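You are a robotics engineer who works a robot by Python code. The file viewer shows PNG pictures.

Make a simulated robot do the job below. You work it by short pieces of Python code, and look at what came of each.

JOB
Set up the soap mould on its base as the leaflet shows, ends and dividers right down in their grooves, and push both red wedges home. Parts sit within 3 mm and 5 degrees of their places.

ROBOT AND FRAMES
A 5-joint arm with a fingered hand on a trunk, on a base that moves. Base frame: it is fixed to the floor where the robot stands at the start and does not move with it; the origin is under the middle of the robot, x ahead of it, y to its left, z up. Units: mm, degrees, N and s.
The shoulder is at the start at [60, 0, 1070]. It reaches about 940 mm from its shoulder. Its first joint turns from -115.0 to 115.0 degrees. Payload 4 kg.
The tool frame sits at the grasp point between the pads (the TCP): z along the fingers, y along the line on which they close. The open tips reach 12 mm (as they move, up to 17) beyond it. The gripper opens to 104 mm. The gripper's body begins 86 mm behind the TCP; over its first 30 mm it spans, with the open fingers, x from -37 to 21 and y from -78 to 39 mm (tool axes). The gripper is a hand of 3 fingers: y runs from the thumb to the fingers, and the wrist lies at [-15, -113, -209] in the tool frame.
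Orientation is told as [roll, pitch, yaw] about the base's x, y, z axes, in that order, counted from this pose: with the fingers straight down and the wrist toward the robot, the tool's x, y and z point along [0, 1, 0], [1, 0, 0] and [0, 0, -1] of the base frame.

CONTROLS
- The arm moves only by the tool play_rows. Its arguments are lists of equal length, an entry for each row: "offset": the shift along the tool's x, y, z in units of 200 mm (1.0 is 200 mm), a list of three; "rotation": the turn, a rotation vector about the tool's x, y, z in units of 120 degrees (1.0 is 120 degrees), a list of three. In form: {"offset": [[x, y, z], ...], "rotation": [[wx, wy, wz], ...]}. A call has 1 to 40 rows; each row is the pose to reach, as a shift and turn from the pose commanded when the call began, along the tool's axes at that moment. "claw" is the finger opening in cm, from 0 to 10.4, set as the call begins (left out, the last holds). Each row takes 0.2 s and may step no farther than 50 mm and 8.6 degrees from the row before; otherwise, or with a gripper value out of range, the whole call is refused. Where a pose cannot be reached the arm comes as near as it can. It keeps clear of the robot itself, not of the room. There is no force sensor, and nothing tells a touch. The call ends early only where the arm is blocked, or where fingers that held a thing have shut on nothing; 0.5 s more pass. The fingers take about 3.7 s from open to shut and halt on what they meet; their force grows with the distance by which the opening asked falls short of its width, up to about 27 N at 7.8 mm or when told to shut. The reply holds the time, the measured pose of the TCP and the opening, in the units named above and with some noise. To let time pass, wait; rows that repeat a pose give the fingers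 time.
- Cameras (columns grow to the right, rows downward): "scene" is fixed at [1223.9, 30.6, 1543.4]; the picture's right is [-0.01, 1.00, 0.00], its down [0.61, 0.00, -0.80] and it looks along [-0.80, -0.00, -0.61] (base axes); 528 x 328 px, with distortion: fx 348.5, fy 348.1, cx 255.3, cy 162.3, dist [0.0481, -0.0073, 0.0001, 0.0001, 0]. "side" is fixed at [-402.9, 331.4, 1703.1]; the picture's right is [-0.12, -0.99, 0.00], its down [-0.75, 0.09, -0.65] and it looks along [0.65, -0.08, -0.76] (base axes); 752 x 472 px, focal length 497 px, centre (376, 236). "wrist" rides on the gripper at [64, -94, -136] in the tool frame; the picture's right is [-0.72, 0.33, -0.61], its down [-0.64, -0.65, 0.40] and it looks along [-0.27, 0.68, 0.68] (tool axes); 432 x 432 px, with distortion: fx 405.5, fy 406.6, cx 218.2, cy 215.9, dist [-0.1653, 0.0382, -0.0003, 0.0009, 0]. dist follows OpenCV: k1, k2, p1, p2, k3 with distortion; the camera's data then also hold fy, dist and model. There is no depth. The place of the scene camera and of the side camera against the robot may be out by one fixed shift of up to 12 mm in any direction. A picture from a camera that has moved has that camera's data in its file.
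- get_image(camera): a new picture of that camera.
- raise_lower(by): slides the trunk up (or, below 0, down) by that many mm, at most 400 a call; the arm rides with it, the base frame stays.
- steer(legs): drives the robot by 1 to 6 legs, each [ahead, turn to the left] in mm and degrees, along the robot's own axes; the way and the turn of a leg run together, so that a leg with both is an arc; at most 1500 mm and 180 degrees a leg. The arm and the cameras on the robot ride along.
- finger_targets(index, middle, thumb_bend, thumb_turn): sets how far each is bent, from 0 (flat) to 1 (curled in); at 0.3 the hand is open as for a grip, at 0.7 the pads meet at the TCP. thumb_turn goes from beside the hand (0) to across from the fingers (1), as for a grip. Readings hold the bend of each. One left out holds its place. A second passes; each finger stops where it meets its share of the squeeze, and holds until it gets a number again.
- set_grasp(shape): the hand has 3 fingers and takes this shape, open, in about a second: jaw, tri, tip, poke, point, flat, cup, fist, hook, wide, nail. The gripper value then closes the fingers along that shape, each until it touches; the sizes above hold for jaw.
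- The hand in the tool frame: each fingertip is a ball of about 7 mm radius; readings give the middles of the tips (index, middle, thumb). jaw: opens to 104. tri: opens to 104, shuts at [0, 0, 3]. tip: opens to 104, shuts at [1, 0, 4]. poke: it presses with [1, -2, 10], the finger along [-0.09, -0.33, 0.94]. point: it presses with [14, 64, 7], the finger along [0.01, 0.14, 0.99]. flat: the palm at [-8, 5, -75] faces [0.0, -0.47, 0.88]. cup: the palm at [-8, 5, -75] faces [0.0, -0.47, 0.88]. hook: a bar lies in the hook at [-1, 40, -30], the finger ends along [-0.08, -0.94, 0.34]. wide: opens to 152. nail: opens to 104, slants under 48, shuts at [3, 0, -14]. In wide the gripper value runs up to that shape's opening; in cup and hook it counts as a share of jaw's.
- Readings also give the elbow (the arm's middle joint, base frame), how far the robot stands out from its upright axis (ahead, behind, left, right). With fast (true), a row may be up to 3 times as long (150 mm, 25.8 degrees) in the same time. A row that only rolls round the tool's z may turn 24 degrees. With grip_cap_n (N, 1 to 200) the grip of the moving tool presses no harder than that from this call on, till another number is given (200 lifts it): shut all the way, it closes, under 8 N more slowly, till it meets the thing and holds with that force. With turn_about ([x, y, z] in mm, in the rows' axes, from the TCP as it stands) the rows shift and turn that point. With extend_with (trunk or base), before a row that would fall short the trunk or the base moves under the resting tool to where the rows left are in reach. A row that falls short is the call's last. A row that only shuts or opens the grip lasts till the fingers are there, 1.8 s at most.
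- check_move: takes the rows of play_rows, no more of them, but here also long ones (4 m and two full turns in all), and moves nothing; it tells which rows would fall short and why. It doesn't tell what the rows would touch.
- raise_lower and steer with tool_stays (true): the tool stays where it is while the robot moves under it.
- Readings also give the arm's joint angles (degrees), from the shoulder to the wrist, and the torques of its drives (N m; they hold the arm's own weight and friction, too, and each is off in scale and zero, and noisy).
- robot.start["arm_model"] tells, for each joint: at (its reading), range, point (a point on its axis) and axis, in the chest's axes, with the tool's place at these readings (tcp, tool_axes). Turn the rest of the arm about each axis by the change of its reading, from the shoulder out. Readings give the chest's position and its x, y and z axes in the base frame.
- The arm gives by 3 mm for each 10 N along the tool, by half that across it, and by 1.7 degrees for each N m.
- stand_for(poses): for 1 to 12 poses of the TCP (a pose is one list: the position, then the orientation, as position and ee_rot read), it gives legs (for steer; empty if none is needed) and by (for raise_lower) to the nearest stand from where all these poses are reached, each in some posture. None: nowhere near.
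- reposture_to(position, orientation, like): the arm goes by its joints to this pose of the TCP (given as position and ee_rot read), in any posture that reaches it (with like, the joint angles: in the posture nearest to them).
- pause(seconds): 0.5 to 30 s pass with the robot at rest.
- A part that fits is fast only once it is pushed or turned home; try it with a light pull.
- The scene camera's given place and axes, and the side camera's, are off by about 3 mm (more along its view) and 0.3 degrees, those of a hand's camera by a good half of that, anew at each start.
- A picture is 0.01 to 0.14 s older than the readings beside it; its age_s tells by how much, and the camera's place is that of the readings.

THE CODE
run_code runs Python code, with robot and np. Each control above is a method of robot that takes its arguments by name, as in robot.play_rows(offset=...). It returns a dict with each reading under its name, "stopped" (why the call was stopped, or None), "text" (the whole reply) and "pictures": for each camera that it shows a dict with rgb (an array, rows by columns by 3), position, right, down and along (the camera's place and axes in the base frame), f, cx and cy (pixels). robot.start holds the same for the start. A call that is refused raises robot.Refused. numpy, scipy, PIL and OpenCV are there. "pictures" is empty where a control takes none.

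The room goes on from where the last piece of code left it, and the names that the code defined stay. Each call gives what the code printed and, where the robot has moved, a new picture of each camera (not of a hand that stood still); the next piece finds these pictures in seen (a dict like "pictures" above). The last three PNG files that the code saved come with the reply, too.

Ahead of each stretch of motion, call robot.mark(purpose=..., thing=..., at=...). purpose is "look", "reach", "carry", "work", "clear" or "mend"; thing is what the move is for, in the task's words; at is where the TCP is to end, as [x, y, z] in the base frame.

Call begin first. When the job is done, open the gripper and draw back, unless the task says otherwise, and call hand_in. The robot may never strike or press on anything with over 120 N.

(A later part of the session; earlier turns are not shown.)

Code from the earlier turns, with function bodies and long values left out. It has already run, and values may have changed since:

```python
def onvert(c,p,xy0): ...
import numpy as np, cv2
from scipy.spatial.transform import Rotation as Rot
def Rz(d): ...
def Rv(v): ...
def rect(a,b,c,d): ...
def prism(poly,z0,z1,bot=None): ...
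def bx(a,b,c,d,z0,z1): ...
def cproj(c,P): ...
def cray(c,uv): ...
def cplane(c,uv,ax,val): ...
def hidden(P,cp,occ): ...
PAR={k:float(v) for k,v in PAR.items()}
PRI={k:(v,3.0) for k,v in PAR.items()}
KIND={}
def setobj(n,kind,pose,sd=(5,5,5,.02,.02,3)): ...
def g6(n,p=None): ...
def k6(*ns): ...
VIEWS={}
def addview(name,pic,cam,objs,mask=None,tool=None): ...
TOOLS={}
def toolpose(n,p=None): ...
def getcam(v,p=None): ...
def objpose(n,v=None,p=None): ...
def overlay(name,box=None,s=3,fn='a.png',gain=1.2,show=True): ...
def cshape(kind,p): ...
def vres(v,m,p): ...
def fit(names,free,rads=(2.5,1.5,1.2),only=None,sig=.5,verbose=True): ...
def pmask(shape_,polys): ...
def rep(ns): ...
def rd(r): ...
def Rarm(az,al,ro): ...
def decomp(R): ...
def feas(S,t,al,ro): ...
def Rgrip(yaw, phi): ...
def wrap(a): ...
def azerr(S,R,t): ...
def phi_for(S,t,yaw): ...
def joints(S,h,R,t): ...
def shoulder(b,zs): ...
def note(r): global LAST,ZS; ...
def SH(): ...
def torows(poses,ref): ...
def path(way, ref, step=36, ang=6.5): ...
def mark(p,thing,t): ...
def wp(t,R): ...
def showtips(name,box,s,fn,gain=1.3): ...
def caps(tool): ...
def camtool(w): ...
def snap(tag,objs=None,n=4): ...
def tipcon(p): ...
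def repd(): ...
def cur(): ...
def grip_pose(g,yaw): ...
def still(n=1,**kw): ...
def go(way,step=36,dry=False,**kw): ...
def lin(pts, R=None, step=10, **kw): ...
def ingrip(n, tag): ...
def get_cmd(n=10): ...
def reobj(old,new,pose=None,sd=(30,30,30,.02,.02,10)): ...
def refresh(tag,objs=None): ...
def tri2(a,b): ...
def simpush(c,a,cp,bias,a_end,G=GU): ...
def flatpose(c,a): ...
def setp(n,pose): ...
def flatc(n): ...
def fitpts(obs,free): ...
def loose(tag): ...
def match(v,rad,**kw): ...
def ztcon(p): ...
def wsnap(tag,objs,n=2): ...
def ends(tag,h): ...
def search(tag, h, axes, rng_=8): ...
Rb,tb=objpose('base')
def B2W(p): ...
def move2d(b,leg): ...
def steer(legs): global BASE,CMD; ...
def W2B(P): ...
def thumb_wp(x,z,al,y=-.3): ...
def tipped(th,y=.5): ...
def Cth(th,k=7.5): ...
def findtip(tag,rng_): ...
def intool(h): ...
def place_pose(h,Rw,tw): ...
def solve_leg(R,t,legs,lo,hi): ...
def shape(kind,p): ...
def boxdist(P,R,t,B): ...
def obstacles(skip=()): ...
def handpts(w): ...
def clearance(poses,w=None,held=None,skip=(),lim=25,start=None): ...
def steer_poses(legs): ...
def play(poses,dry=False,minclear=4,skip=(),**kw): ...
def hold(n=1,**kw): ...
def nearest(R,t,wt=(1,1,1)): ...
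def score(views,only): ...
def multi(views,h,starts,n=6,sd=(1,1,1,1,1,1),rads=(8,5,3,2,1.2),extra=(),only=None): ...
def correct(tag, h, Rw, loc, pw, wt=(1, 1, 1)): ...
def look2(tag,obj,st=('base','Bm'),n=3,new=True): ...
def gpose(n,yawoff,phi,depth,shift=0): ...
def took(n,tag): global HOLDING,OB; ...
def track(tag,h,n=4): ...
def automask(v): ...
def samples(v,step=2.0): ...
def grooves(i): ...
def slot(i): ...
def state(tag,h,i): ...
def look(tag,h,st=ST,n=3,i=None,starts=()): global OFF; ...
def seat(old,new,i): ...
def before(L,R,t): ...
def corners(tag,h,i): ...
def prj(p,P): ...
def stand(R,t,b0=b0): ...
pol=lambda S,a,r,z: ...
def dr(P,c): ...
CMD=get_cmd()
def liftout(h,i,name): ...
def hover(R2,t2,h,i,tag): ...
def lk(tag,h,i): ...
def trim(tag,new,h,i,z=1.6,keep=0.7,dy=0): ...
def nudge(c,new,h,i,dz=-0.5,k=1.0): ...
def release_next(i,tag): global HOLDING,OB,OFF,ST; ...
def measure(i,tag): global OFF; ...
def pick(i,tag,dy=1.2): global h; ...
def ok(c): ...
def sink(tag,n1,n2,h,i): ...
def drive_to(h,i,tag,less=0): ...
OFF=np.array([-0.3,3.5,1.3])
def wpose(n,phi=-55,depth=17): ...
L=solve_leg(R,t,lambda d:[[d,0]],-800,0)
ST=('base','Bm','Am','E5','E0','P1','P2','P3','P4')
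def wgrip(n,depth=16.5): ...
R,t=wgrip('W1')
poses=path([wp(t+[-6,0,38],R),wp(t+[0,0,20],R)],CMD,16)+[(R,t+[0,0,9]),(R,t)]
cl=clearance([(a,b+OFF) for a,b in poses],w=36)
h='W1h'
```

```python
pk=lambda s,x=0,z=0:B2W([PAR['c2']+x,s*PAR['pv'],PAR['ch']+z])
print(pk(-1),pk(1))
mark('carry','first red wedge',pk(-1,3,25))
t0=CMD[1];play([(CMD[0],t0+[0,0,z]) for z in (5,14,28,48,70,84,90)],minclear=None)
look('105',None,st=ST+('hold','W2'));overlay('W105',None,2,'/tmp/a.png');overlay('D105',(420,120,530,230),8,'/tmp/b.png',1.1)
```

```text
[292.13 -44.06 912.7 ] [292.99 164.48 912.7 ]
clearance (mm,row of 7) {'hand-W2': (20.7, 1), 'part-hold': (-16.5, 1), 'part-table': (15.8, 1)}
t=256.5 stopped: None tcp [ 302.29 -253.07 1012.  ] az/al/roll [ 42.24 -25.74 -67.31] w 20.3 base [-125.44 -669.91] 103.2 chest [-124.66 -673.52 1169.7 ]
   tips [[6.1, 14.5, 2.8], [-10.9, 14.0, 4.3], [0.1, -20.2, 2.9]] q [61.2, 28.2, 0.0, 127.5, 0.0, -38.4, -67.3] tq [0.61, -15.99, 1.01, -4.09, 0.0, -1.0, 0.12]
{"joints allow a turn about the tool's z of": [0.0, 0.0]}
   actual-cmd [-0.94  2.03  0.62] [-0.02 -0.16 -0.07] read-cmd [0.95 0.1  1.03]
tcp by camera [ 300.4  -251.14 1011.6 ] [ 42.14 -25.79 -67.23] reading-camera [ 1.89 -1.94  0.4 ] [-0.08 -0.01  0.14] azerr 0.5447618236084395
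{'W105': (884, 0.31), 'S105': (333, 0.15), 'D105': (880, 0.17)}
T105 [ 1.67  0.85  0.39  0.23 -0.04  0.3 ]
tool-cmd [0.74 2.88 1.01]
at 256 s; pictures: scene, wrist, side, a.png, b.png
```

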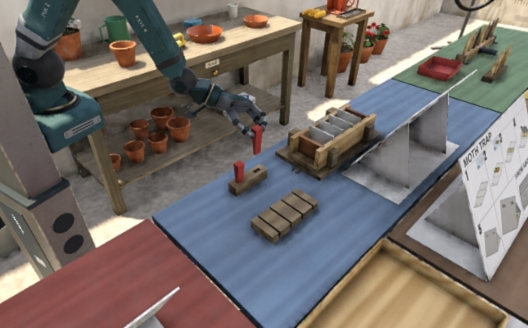

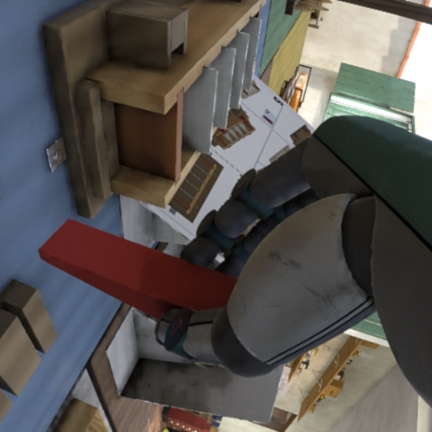

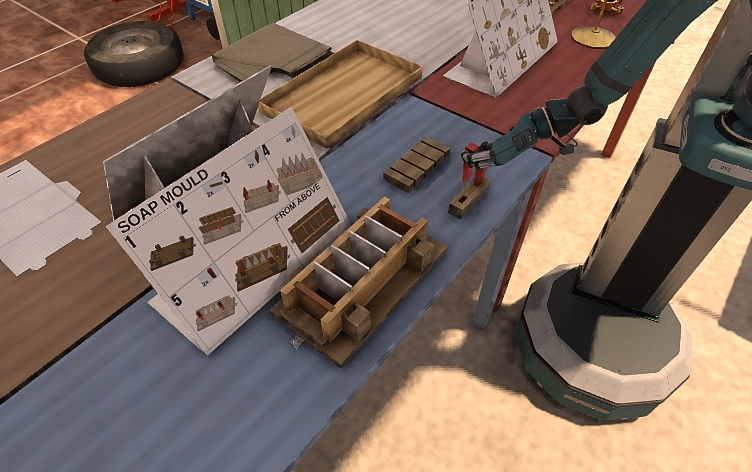

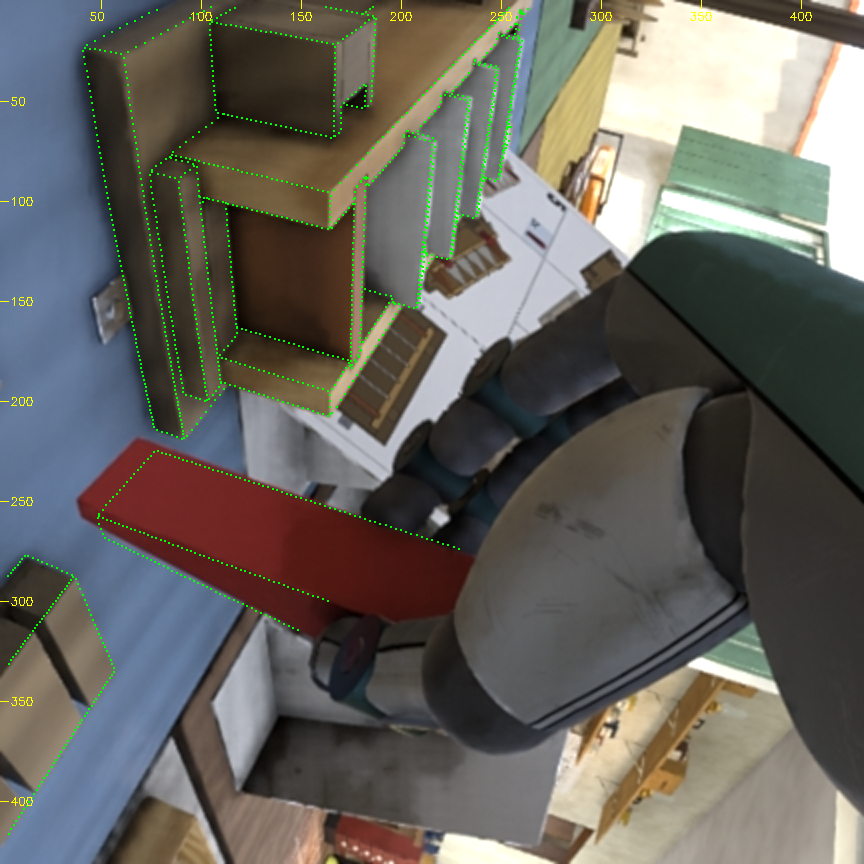

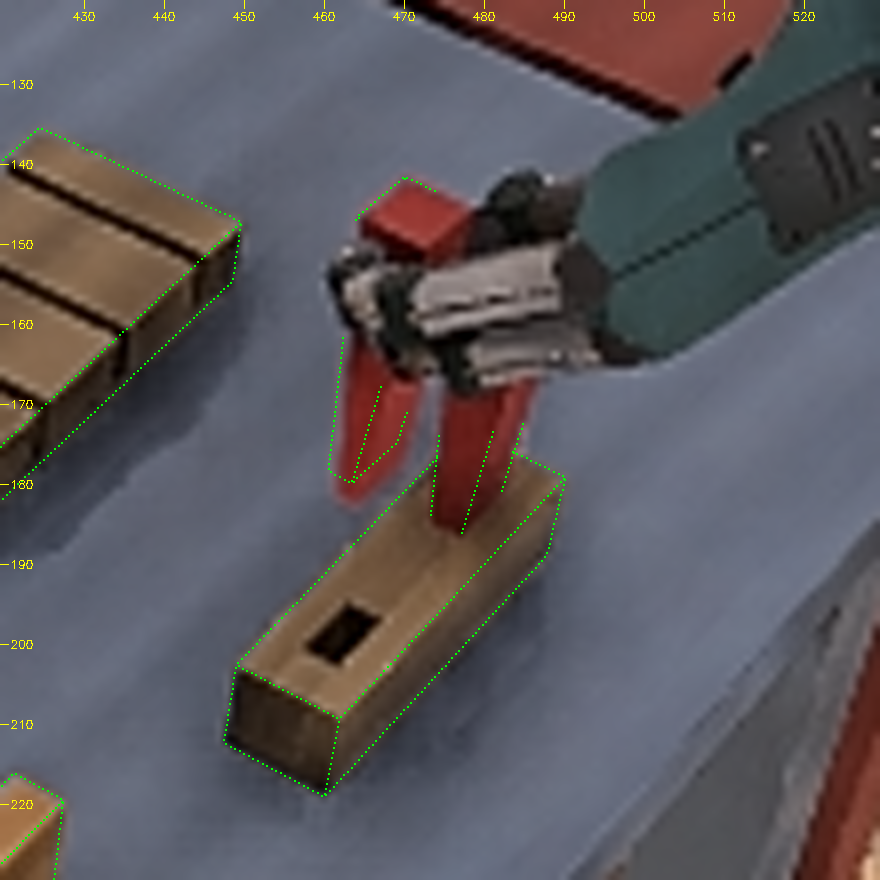

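```python
PAR.update({'Wh':90.,'Wa':6.8,'Wb':6.8});PRI.update({'Wh':(90,2),'Wa':(6.8,.3),'Wb':(6.8,.3),h+'.z':(0,.5),'Ww':(23.6,.2)})
look('105',h,st=ST+('hold','W2'),starts=([0,-2,0,3.5,1,-2],[0,-2,0,3,1,0]))
fit(['W105','D105','S105'],k6(h)+['Wh'],rads=(2,1.5,1.2),only=[h]);rep([h]);print(PAR['Wh'])
overlay('W105',(20,190,260,360),4,'/tmp/a.png',1.8);overlay('D105',(420,120,530,230),8,'/tmp/b.png',1.1)
Rw=Rb@Rv([0,-2.5,0])
Rp,tp=place_pose(h,Rw,pk(-1,7,3)-Rw@[0,0,-PAR['Wh']]);tp=tp-OFF;print(tp,decomp(Rp))
L=solve_leg(Rp,tp,lambda d:[[d,0]],-100,800);clearance(steer_poses(L),held=h,lim=40)
```

```text
tcp by camera [ 300.4  -251.14 1011.6 ] [ 42.14 -25.79 -67.23] reading-camera [ 1.89 -1.94  0.4 ] [-0.08 -0.01  0.14] azerr 0.5447618236084395
  scores [70.33 70.28 70.2  70.12 70.06 70.01 69.95 69.73 69.46 68.59]
{'W105': (1122, 0.3), 'S105': (355, 0.16), 'D105': (899, 0.17)}
T105 [ 1.76  0.87  0.35  0.24 -0.04  0.31]
W1h [ 1.07 -2.86 -0.63  2.63  2.24 -2.91]
tool-cmd [0.82 2.91 0.97]
{'W105': (237, 0.3), 'D105': (19, 0.19), 'S105': (20, 0.29)}
W1h [ 0.59 -3.2  -0.17  2.98  1.71 -2.76]
90.677709900621
[290.77 -43.62 988.87] (np.float64(42.403363972723746), np.float64(-27.026409157428276), np.float64(-72.76330480282941))
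legs [[186.65563883842157, 0]] base [-166.8  -492.96  103.34] joints [ 60.93  36.17 119.42 -39.62 -72.76 414.72]
base centre to nearest table leg 360 end tcp [ 258.28  -71.55 1010.97]
clearance (mm,row of 5) {'part-base': (23.9, 5), 'part-Am': (26.6, 4)}
at 256 s; pictures: a.png, b.png
```

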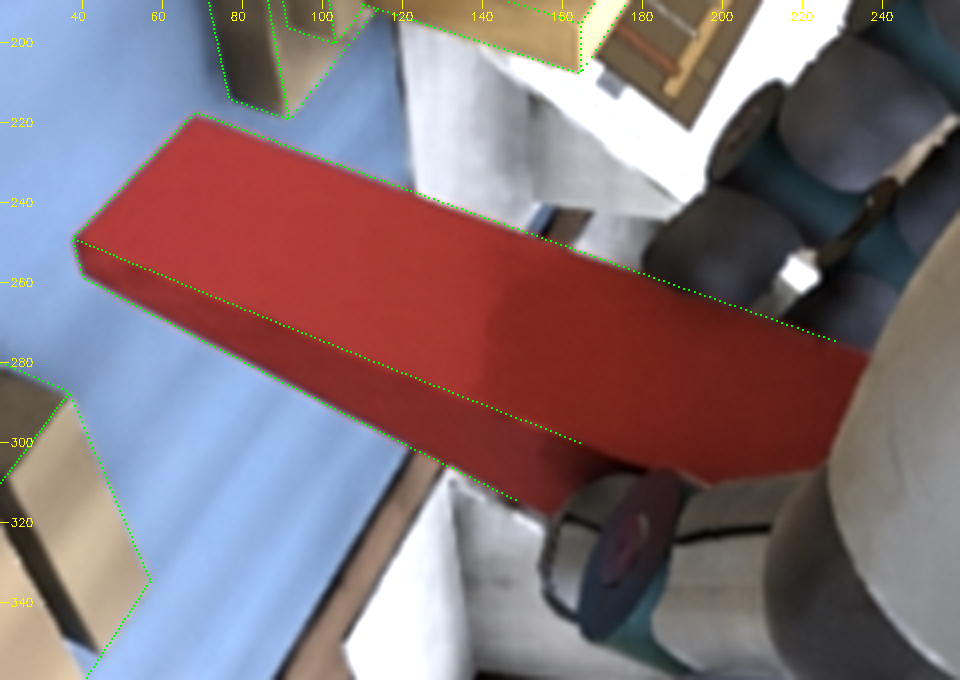

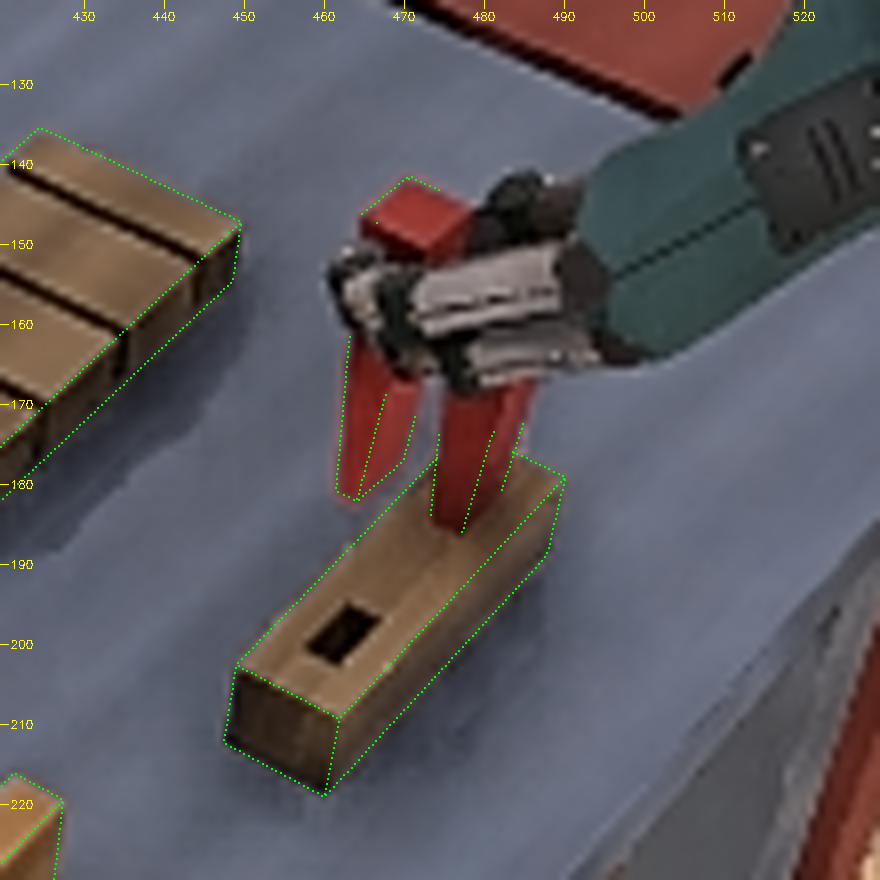

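```python
Rw=Rb@Rv([0,-4.3,0])
def wstate(tag,h,s):
    Ro,to=objpose(h,VIEWS['W'+tag]);tip=(to+Ro@[0,0,-PAR['Wh']]-pk(s))@Rb;top=(to-pk(s))@Rb
    print('tip',tip,'top',top,'turn',np.degrees(Rot.from_matrix(Rb.T@Ro).as_rotvec()));return tip
def wlook(tag,h,s,box=(0,130,280,380)):
    look(tag,h,st=ST);overlay('W'+tag,box,4,'/tmp/a.png',1.7);return wstate(tag,h,s)
def wcarry(h,s,t1,t2_):
    Rp,tp=place_pose(h,Rw,pk(s,7,3)-Rw@[0,0,-PAR['Wh']]);tp=tp-OFF
    L=solve_leg(Rp,tp,lambda d:[[d,0]],-100,800);cl=clearance(steer_poses(L),held=h,lim=40);assert all(v[0]>9 for v in cl.values())
    steer(L);wlook(t1,h,s)
    R2,t2=correct(t1,h,Rw,[0,0,-PAR['Wh']],pk(s,7,3.5),wt=(2,.7,1))
    poses=path([wp(t2+[-4,-2,13],R2)],CMD,20)+[(R2,t2+[-.5,0,5]),(R2,t2)]
    play(poses,minclear=None);return wlook(t2_,h,s)
tip=wcarry(h,-1,'106','107');overlay('D107',(370,180,480,290),8,'/tmp/b.png',1.2)
```

```text
legs [[196.04763496896462, 0]] base [-168.97 -483.82  103.34] joints [ 61.51  36.24 121.09 -42.68 -74.1  406.52]
base centre to nearest table leg 361 end tcp [ 256.11  -62.41 1010.97]
clearance (mm,row of 5) {'part-base': (23.3, 5), 'part-Am': (26.5, 4)}
t=258.1 stopped: None tcp [ 257.39  -61.38 1010.8 ] az/al/roll [ 42.28 -25.81 -67.23] w 18.4 base [-172.18 -479.63] 103.5 chest [-169.63 -482.46 1170.  ]
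   tips [[5.6, 14.9, 4.5], [-10.9, 14.0, 4.3], [0.1, -20.2, 2.9]] q [61.2, 28.2, 0.0, 127.5, 0.0, -38.4, -67.3] tq [-0.45, -15.41, 1.14, -4.56, 0.0, -1.08, 0.18]
planned [-168.97 -483.82  103.34] by cmd [-168.1  -481.06    0.54] 103.28910664062741 [-0.12 -0.16] by chest [-169.63 -482.46 1170.  ] 103.33656649004561
azerr 0.24182093469468668
tcp by camera [ 254.93  -59.14 1011.53] [ 42.03 -25.78 -67.18] reading-camera [ 2.46 -2.23 -0.73] [-0.01 -0.06  0.27] azerr 0.6535889734030036
  scores [60.7  60.53 60.47 60.24]
{'W106': (1359, 0.32), 'S106': (281, 0.16), 'D106': (807, 0.17)}
T106 [ 1.34  2.87  1.06  0.05 -0.13  0.28]
W1h [ 1.1  -2.95 -0.1   2.15  1.58 -2.79]
tool-cmd [-0.71  3.37  1.08]
tip [-33.07 -13.24  25.34] top [-30.7  -16.45 115.93] turn [ 1.99  1.55 -2.68]
   azerr -0.8014087034322017
   residual turn [-0.04 -0.31 -0.38] shift [ 32.32  15.64 -22.43]
clearance (mm,row of 6) {'part-base': (1.8, 6), 'part-Am': (-4.1, 6), 'part-E0': (8.6, 6), 'part-P1': (16.6, 6)}
t=259.6 stopped: None tcp [290.48 -44.12 988.5 ] az/al/roll [ 41.44 -29.02 -73.59] w 18.4 base [-172.04 -479.77] 103.5 chest [-169.85 -479.7  1170.5 ]
   tips [[5.6, 14.9, 4.5], [-10.9, 14.0, 4.3], [0.1, -20.2, 2.9]] q [61.9, 36.3, 0.0, 121.4, 0.0, -43.7, -73.6] tq [0.18, -17.6, 0.93, -4.02, -0.01, -1.18, 0.18]
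{"joints allow a turn about the tool's z of": [0.0, 0.0]}
   actual-cmd [-2.11  1.19 -0.49] [ 0.2  -0.07 -0.28] read-cmd [ 1.18 -0.12 -0.58]
tcp by camera [287.19 -42.82 988.59] [ 41.36 -29.02 -73.55] reading-camera [ 3.29 -1.3  -0.09] [-0.02 -0.02  0.1 ] azerr 0.6745112118594534
  scores [58.93 58.92 58.9  32.92]
{'W107': (1323, 0.36), 'S107': (277, 0.15), 'D107': (773, 0.16)}
T107 [ 1.75  2.82  1.89  0.02 -0.07  0.23]
W1h [ 1.02 -3.2  -0.07  2.14  1.59 -2.82]
tool-cmd [-0.36  4.01  1.4 ]
tip [7.57 0.4  4.08] top [ 0.19  0.46 94.45] turn [-0.01 -4.67 -0.6 ]
at 260 s; pictures: scene, wrist, side, a.png, b.png
```

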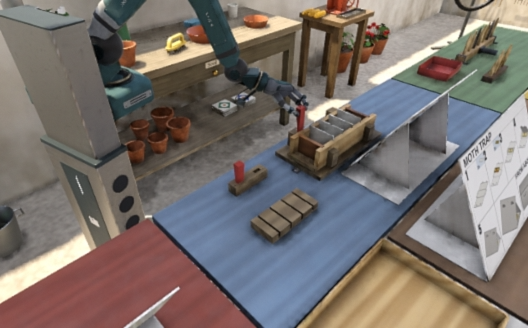

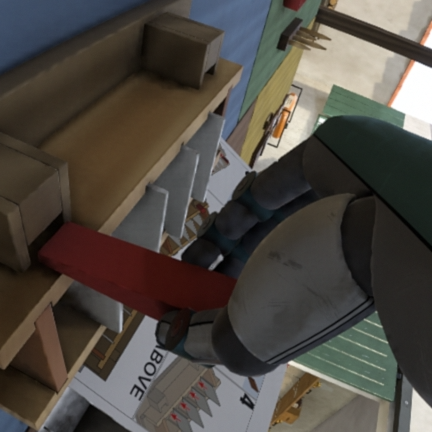

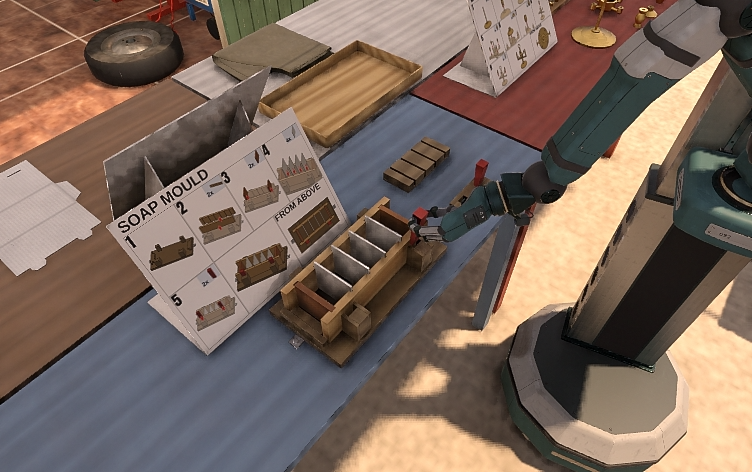

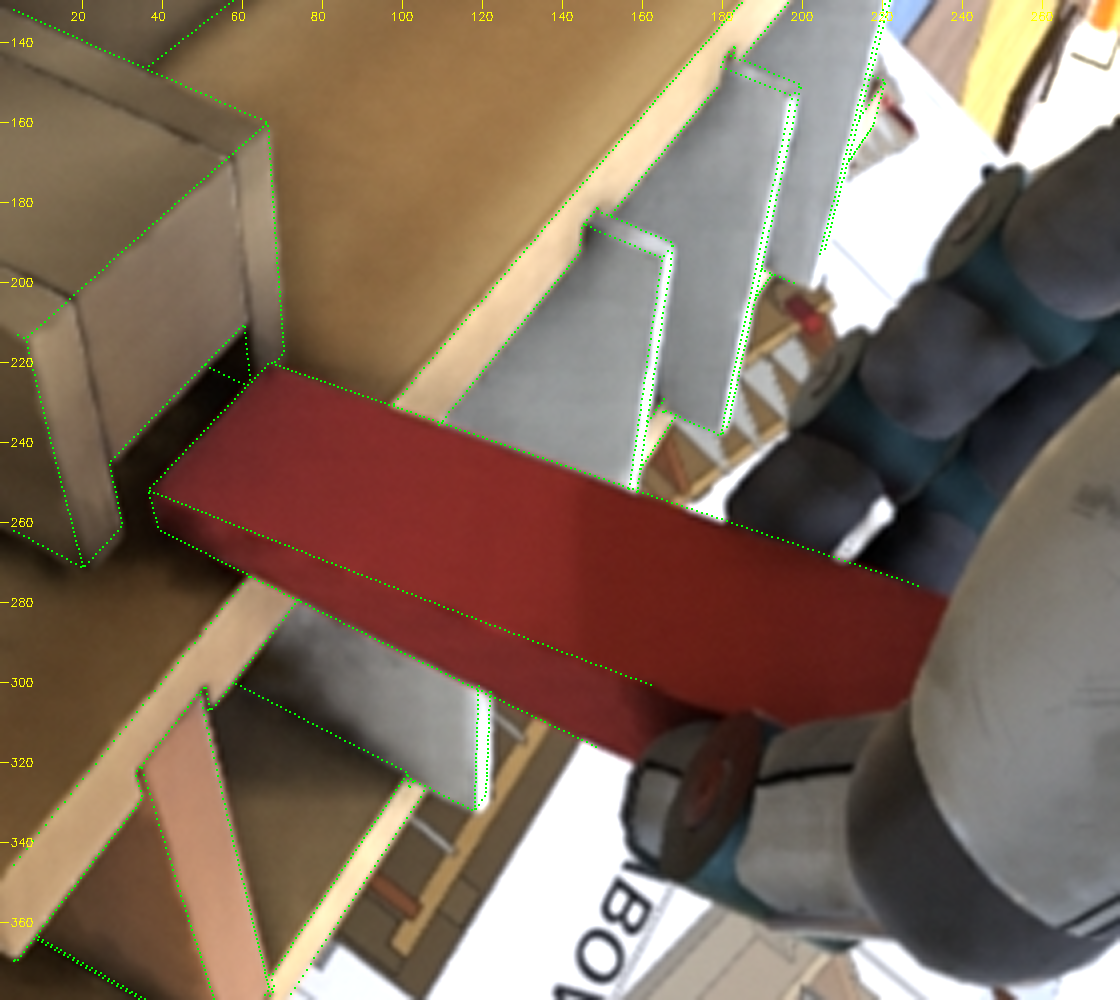

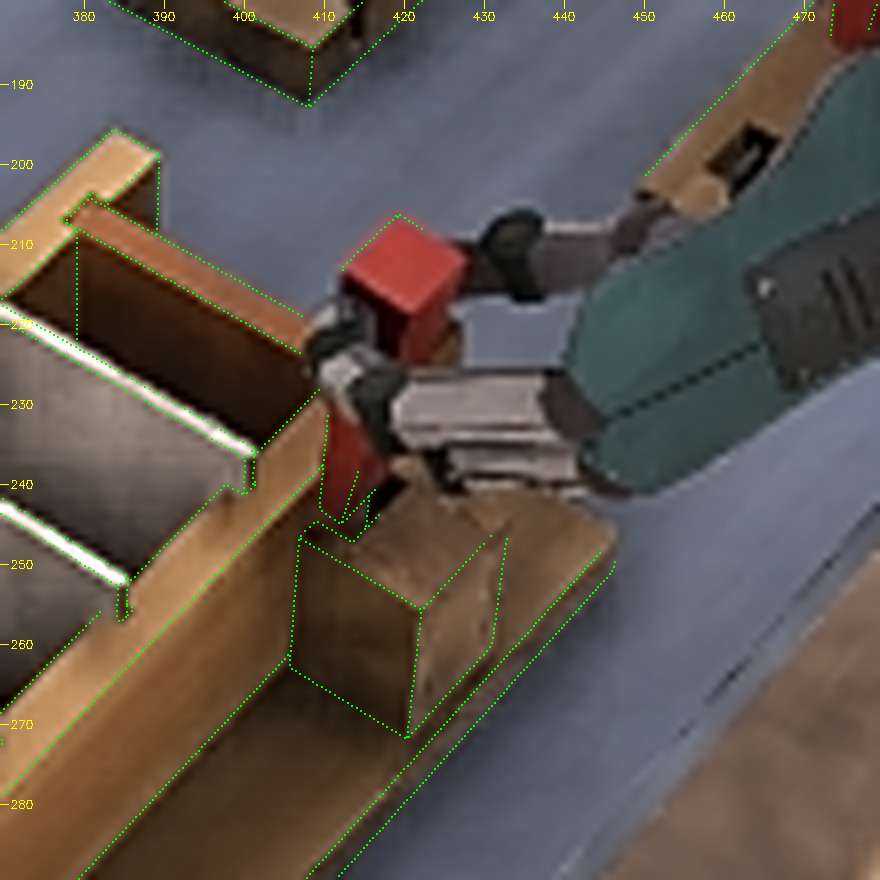

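```python
lin([CMD[1]+[0,-0.5,-2],CMD[1]+[0.4,-0.5,-10]],step=4,minclear=None);tip=wlook('108',h,-1)
```

```text
clearance (mm,row of 4) {'part-base': (-3.4, 3), 'part-Am': (-4.4, 4), 'part-E0': (7.9, 4), 'part-P1': (17.2, 4)}
t=260.8 stopped: None tcp [289.14 -43.77 980.2 ] az/al/roll [ 41.52 -29.1  -73.66] w 18.9 base [-172.11 -479.7 ] 103.5 chest [-170.06 -479.91 1170.5 ]
   tips [[5.6, 14.9, 4.5], [-11.4, 13.1, 2.7], [-0.9, -20.0, 2.8]] q [61.9, 37.8, 0.0, 121.1, 0.0, -45.0, -73.7] tq [0.45, -15.05, 1.23, -3.06, 0.02, -0.4, 0.26]
{"joints allow a turn about the tool's z of": [0.0, 0.0]}
   actual-cmd [-1.25  2.85 -0.15] [ 0.28 -0.18 -0.3 ] read-cmd [-0.57  0.74  1.12]
tcp by camera [288.46 -41.65 978.93] [ 41.33 -29.16 -73.57] reading-camera [ 0.68 -2.12  1.27] [-0.1  -0.01  0.22] azerr 0.7215332943696353
  scores [34.8  34.79 34.74 34.66]
{'W108': (1275, 0.42), 'S108': (272, 0.15), 'D108': (764, 0.16)}
T108 [ 0.28  1.66  2.51  0.02 -0.11  0.23]
W1h [ 4.01 -3.06  0.23  3.57  3.13 -5.4 ]
tool-cmd [-0.97  4.51  2.36]
tip [ 8.15  3.12 -4.46] top [ 2.87  0.71 86.04] turn [ 1.62 -3.3  -3.15]
at 261 s; pictures: scene, wrist, side, a.png
```

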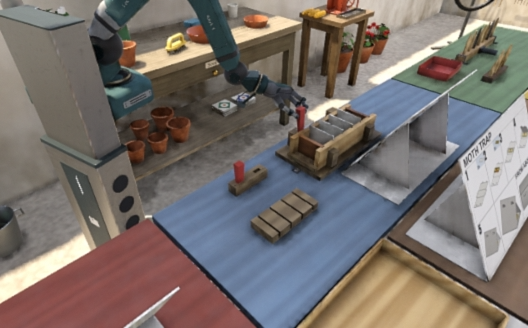

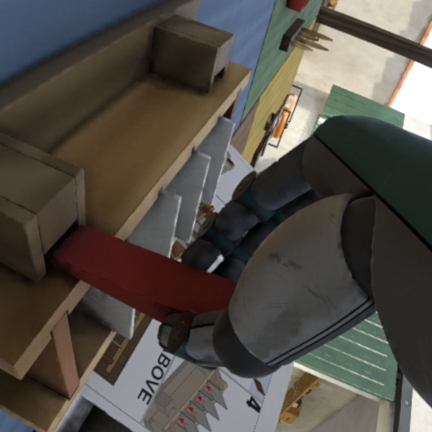

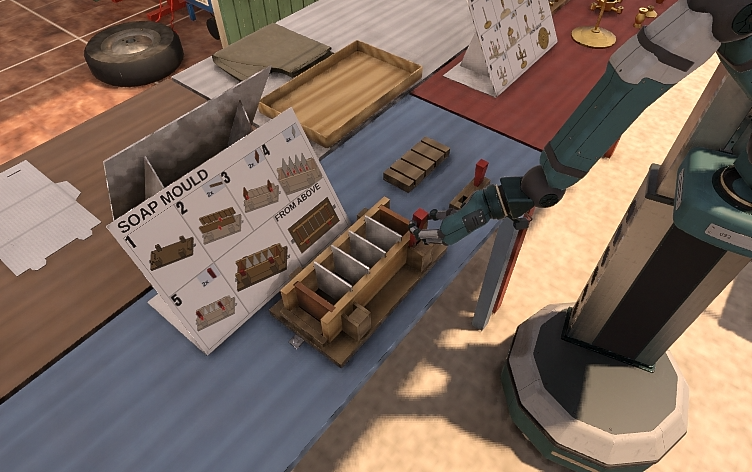

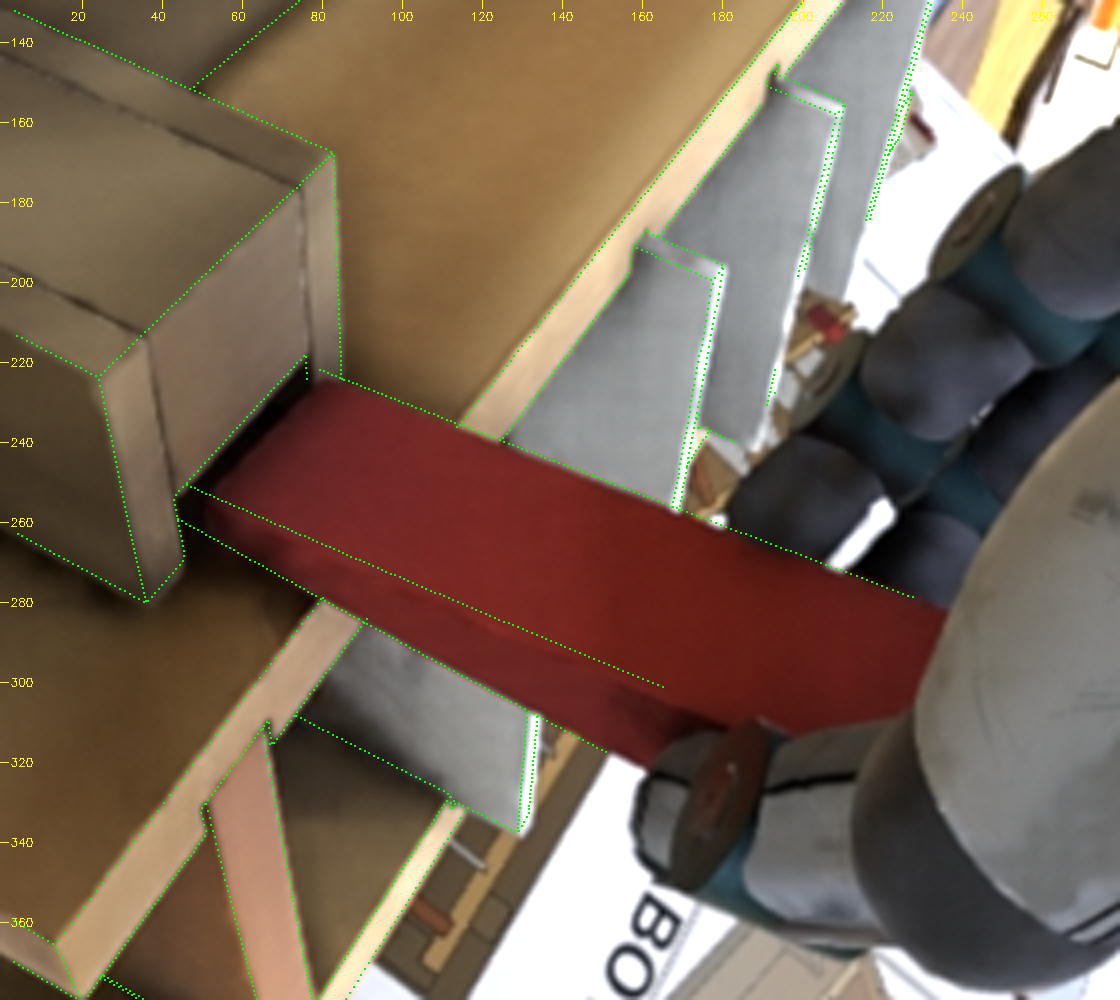

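```python
PRI[h+'.z']=(3,4)
look('108',h,st=ST,starts=([2,-3,4.5,2,1.5,-3],[3,-2,4.5,2,1.5,-3]),n=5);wstate('108',h,-1)
overlay('W108',(20,195,120,295),10,'/tmp/a.png',2.2);overlay('W108',(20,195,120,295),10,'/tmp/b.png',2.2,show=False);overlay('D108',(390,200,450,280),12,'/tmp/c.png',1.4)
```

```text
tcp by camera [288.46 -41.65 978.93] [ 41.33 -29.16 -73.57] reading-camera [ 0.68 -2.12  1.27] [-0.1  -0.01  0.22] azerr 0.7215332943696353
  scores [45.92 45.61 45.54 45.45 45.43 45.39 45.36 45.34 45.27 45.23 45.22 45.02 45.02 44.44 18.18 14.71]
{'W108': (1336, 0.39), 'S108': (268, 0.16), 'D108': (761, 0.16)}
T108 [ 0.24  1.67  2.51  0.02 -0.11  0.23]
W1h [ 2.21 -4.47  5.57  4.42  1.33 -2.55]
tool-cmd [-1.01  4.52  2.36]
tip [8.44 3.11 0.95] top [ 0.48 -0.57 91.21] turn [ 2.33 -5.03 -0.22]
at 261 s; pictures: a.png, b.png, c.png
```

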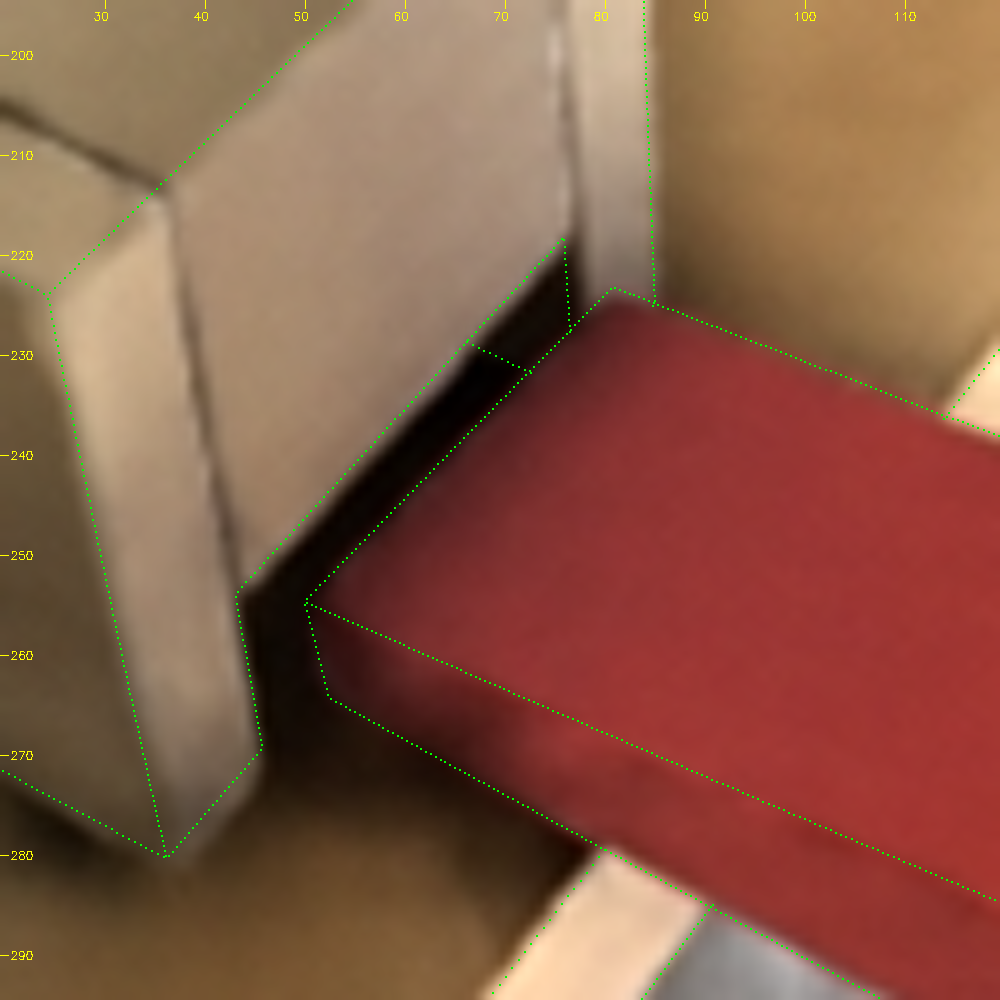

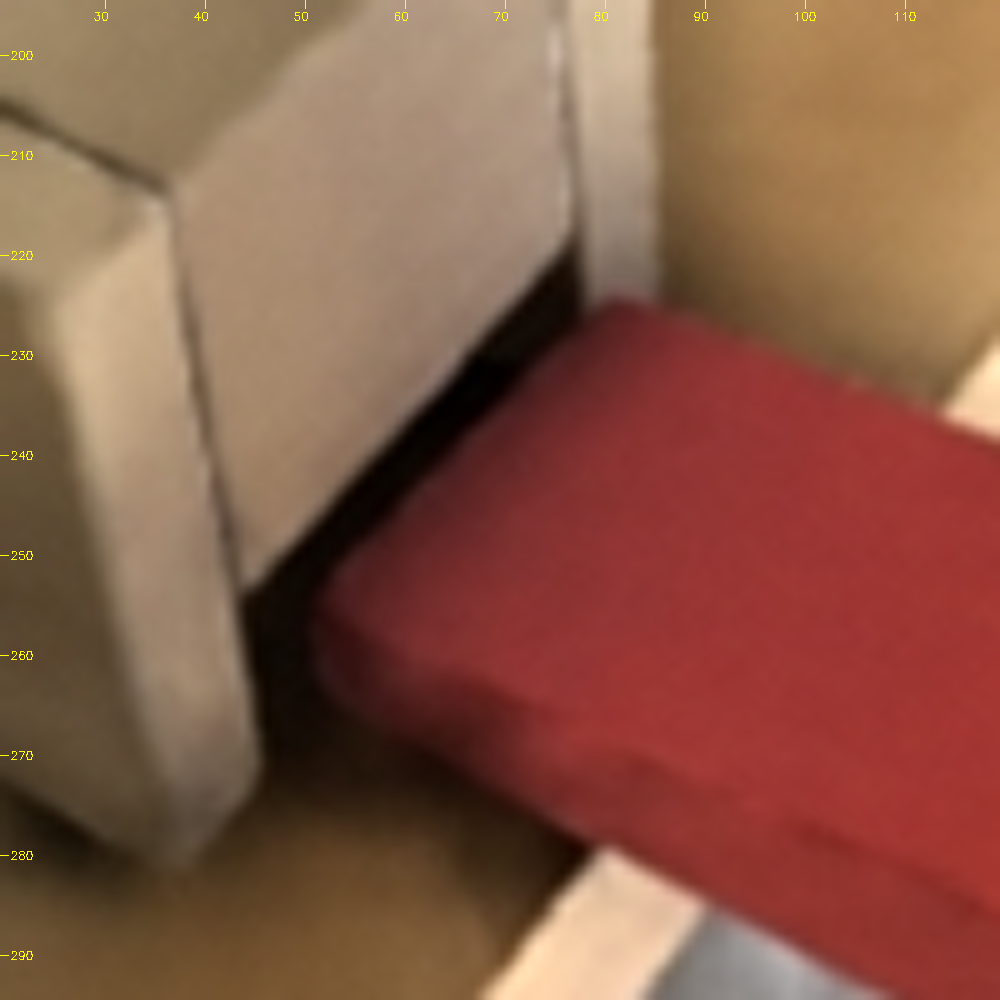

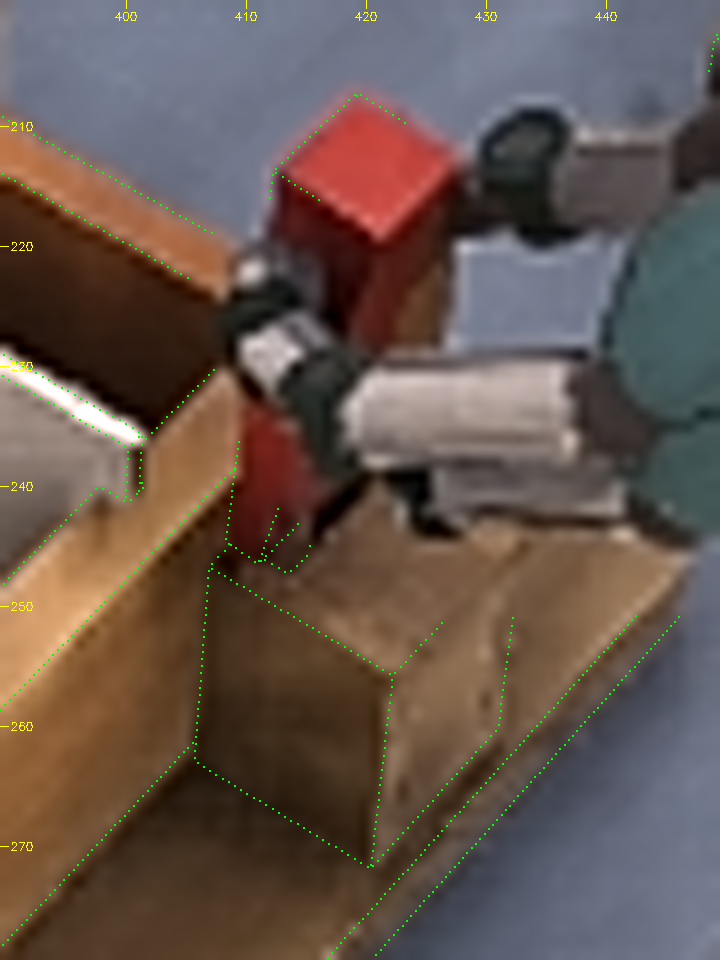

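```python
lin([CMD[1]+[0,-0.5,3.5],CMD[1]+[-0.3,-1.2,6]],step=4,minclear=None)
PRI[h+'.z']=(1.5,3)
look('109',h,st=ST,starts=([1,-3,0.5,2.5,1.5,-3],[1.5,-3,2.5,3.5,1.5,-3]),n=3);tip=wstate('109',h,-1)
overlay('W109',(10,190,110,290),10,'/tmp/a.png',2.2)
```

```text
clearance (mm,row of 2) {'part-base': (0.8, 1), 'part-Am': (-5.2, 1), 'part-E0': (8.3, 2), 'part-P1': (14.9, 1)}
t=261.6 stopped: None tcp [289.14 -45.61 984.3 ] az/al/roll [ 41.43 -28.88 -73.6 ] w 18.0 base [-172.11 -479.7 ] 103.5 chest [-169.85 -479.7  1170.5 ]
   tips [[5.6, 14.9, 4.5], [-11.4, 13.1, 2.7], [0.7, -20.1, 3.2]] q [61.9, 36.8, 0.0, 121.6, 0.0, -44.4, -73.6] tq [0.57, -18.11, 1.4, -3.94, -0.05, -1.03, 0.18]
{"joints allow a turn about the tool's z of": [0.0, 0.0]}
   actual-cmd [-2.9   0.84 -0.95] [ 0.16 -0.07 -0.33] read-cmd [-0.27  0.1  -0.78]
tcp by camera [286.5  -44.86 984.13] [ 41.3  -29.   -73.59] reading-camera [ 2.64 -0.74  0.17] [-0.09  0.07  0.14] azerr 0.6173217167064138
  scores [46.41 46.11 46.06 45.94 45.88 45.81 45.44 30.19 19.77 16.85]
{'W109': (1324, 0.36), 'S109': (272, 0.15), 'D109': (775, 0.16)}
T109 [ 1.22  3.64  1.6   0.04 -0.1   0.22]
W1h [ 1.27 -5.94  4.2   8.26  0.63 -3.71]
tool-cmd [-1.68  4.49  0.65]
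tip [7.68 6.26 4.36] top [-1.17 -3.33 94.09] turn [ 6.14 -5.55 -1.2 ]
at 262 s; pictures: scene, wrist, side, a.png
```

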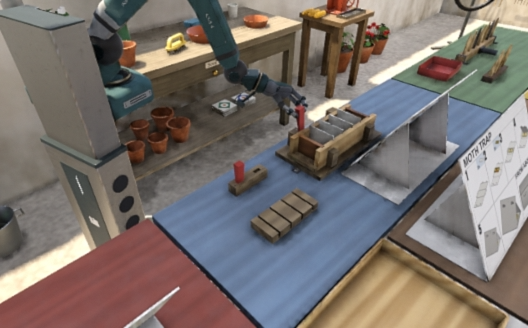

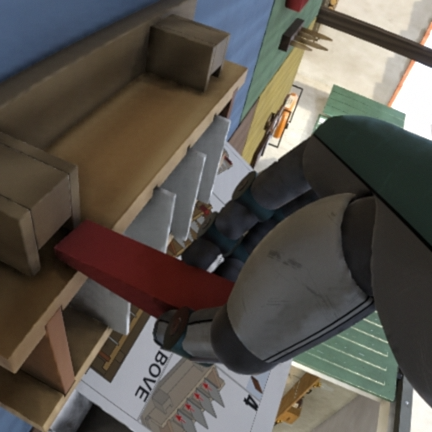

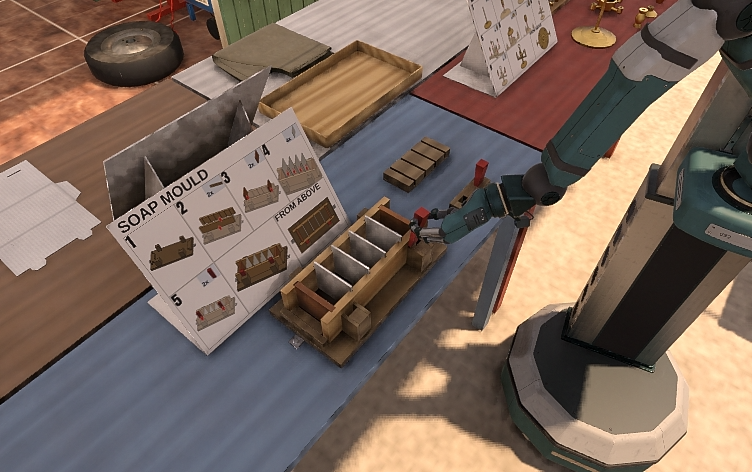

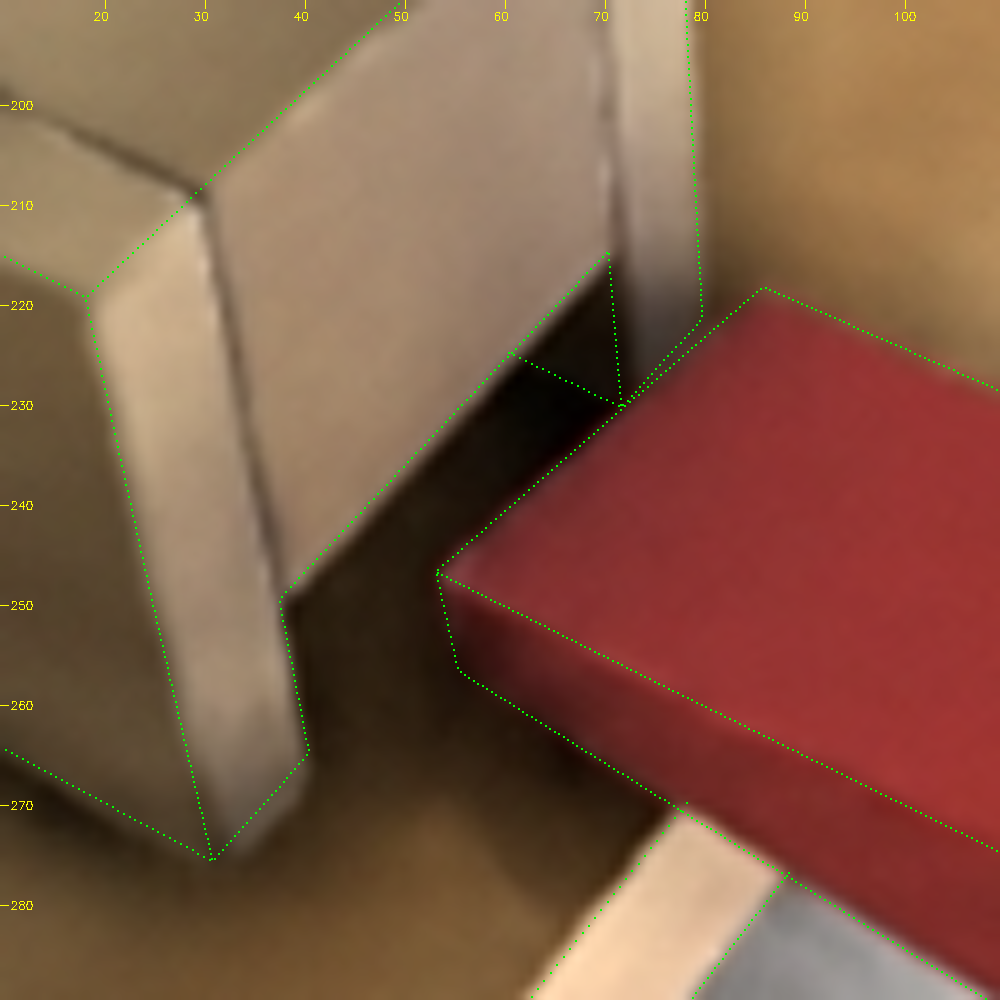

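```python
t0=CMD[1].copy()
play([(CMD[0],t0+d) for d in np.array([[0,-1.5,-2],[0,-3,-3.7],[0,-5.5,-4.1],[0,-8.2,-4.4],[0,-8.7,-6],[0,-8.7,-8.5]])],minclear=None)
PRI[h+'.z']=(4.2,1.5);PRI[h+'.a']=(6,5)
look('110',h,st=ST,starts=([1,-3,4,2.5,1.5,-3],[1.5,-4.5,4.5,5.5,1.5,-3],[1.3,-6.5,4.2,10,.6,-3.7]),n=3);tip=wstate('110',h,-1)
overlay('W110',(10,190,210,350),5,'/tmp/a.png',2.2)
```

```text
clearance (mm,row of 6) {'part-base': (-2.6, 3), 'part-Am': (-5.4, 1), 'part-E0': (5.9, 5), 'part-P1': (12.9, 1)}
t=263.2 stopped: None tcp [288.   -52.68 976.  ] az/al/roll [ 40.89 -29.04 -73.74] w 17.9 base [-172.11 -479.7 ] 103.5 chest [-169.92 -479.63 1170.5 ]
   tips [[6.6, 15.9, 5.2], [-11.2, 14.0, 4.1], [0.7, -20.1, 3.2]] q [62.5, 37.8, 0.0, 122.3, 0.0, -46.2, -73.8] tq [1.37, -17.57, 0.86, -3.62, 0.02, -0.97, 0.13]
{"joints allow a turn about the tool's z of": [0.0, 0.0]}
   actual-cmd [-4.01  2.7  -0.32] [ 0.13 -0.25 -0.73] read-cmd [-1.4   1.73 -0.58]
tcp by camera [285.39 -51.71 976.25] [ 40.83 -29.12 -73.74] reading-camera [ 2.62 -0.97 -0.25] [-0.06  0.06  0.06] azerr 0.7021994645118639
  scores [43.11 43.07 43.01 42.89 42.86 42.82 42.75 42.61 42.3  19.36 19.19 10.98  9.06]
{'W110': (1276, 0.39), 'S110': (271, 0.15), 'D110': (779, 0.17)}
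T110 [ 1.93  2.57  0.96  0.   -0.14  0.23]
W1h [ 1.84 -5.42  3.98  8.75  1.46 -3.4 ]
tool-cmd [-2.09  5.27  0.64]
tip [ 6.83 -0.52 -4.34] top [ -1.09 -10.72  85.42] turn [ 6.52 -4.95 -1.25]
at 263 s; pictures: scene, wrist, side, a.png
```

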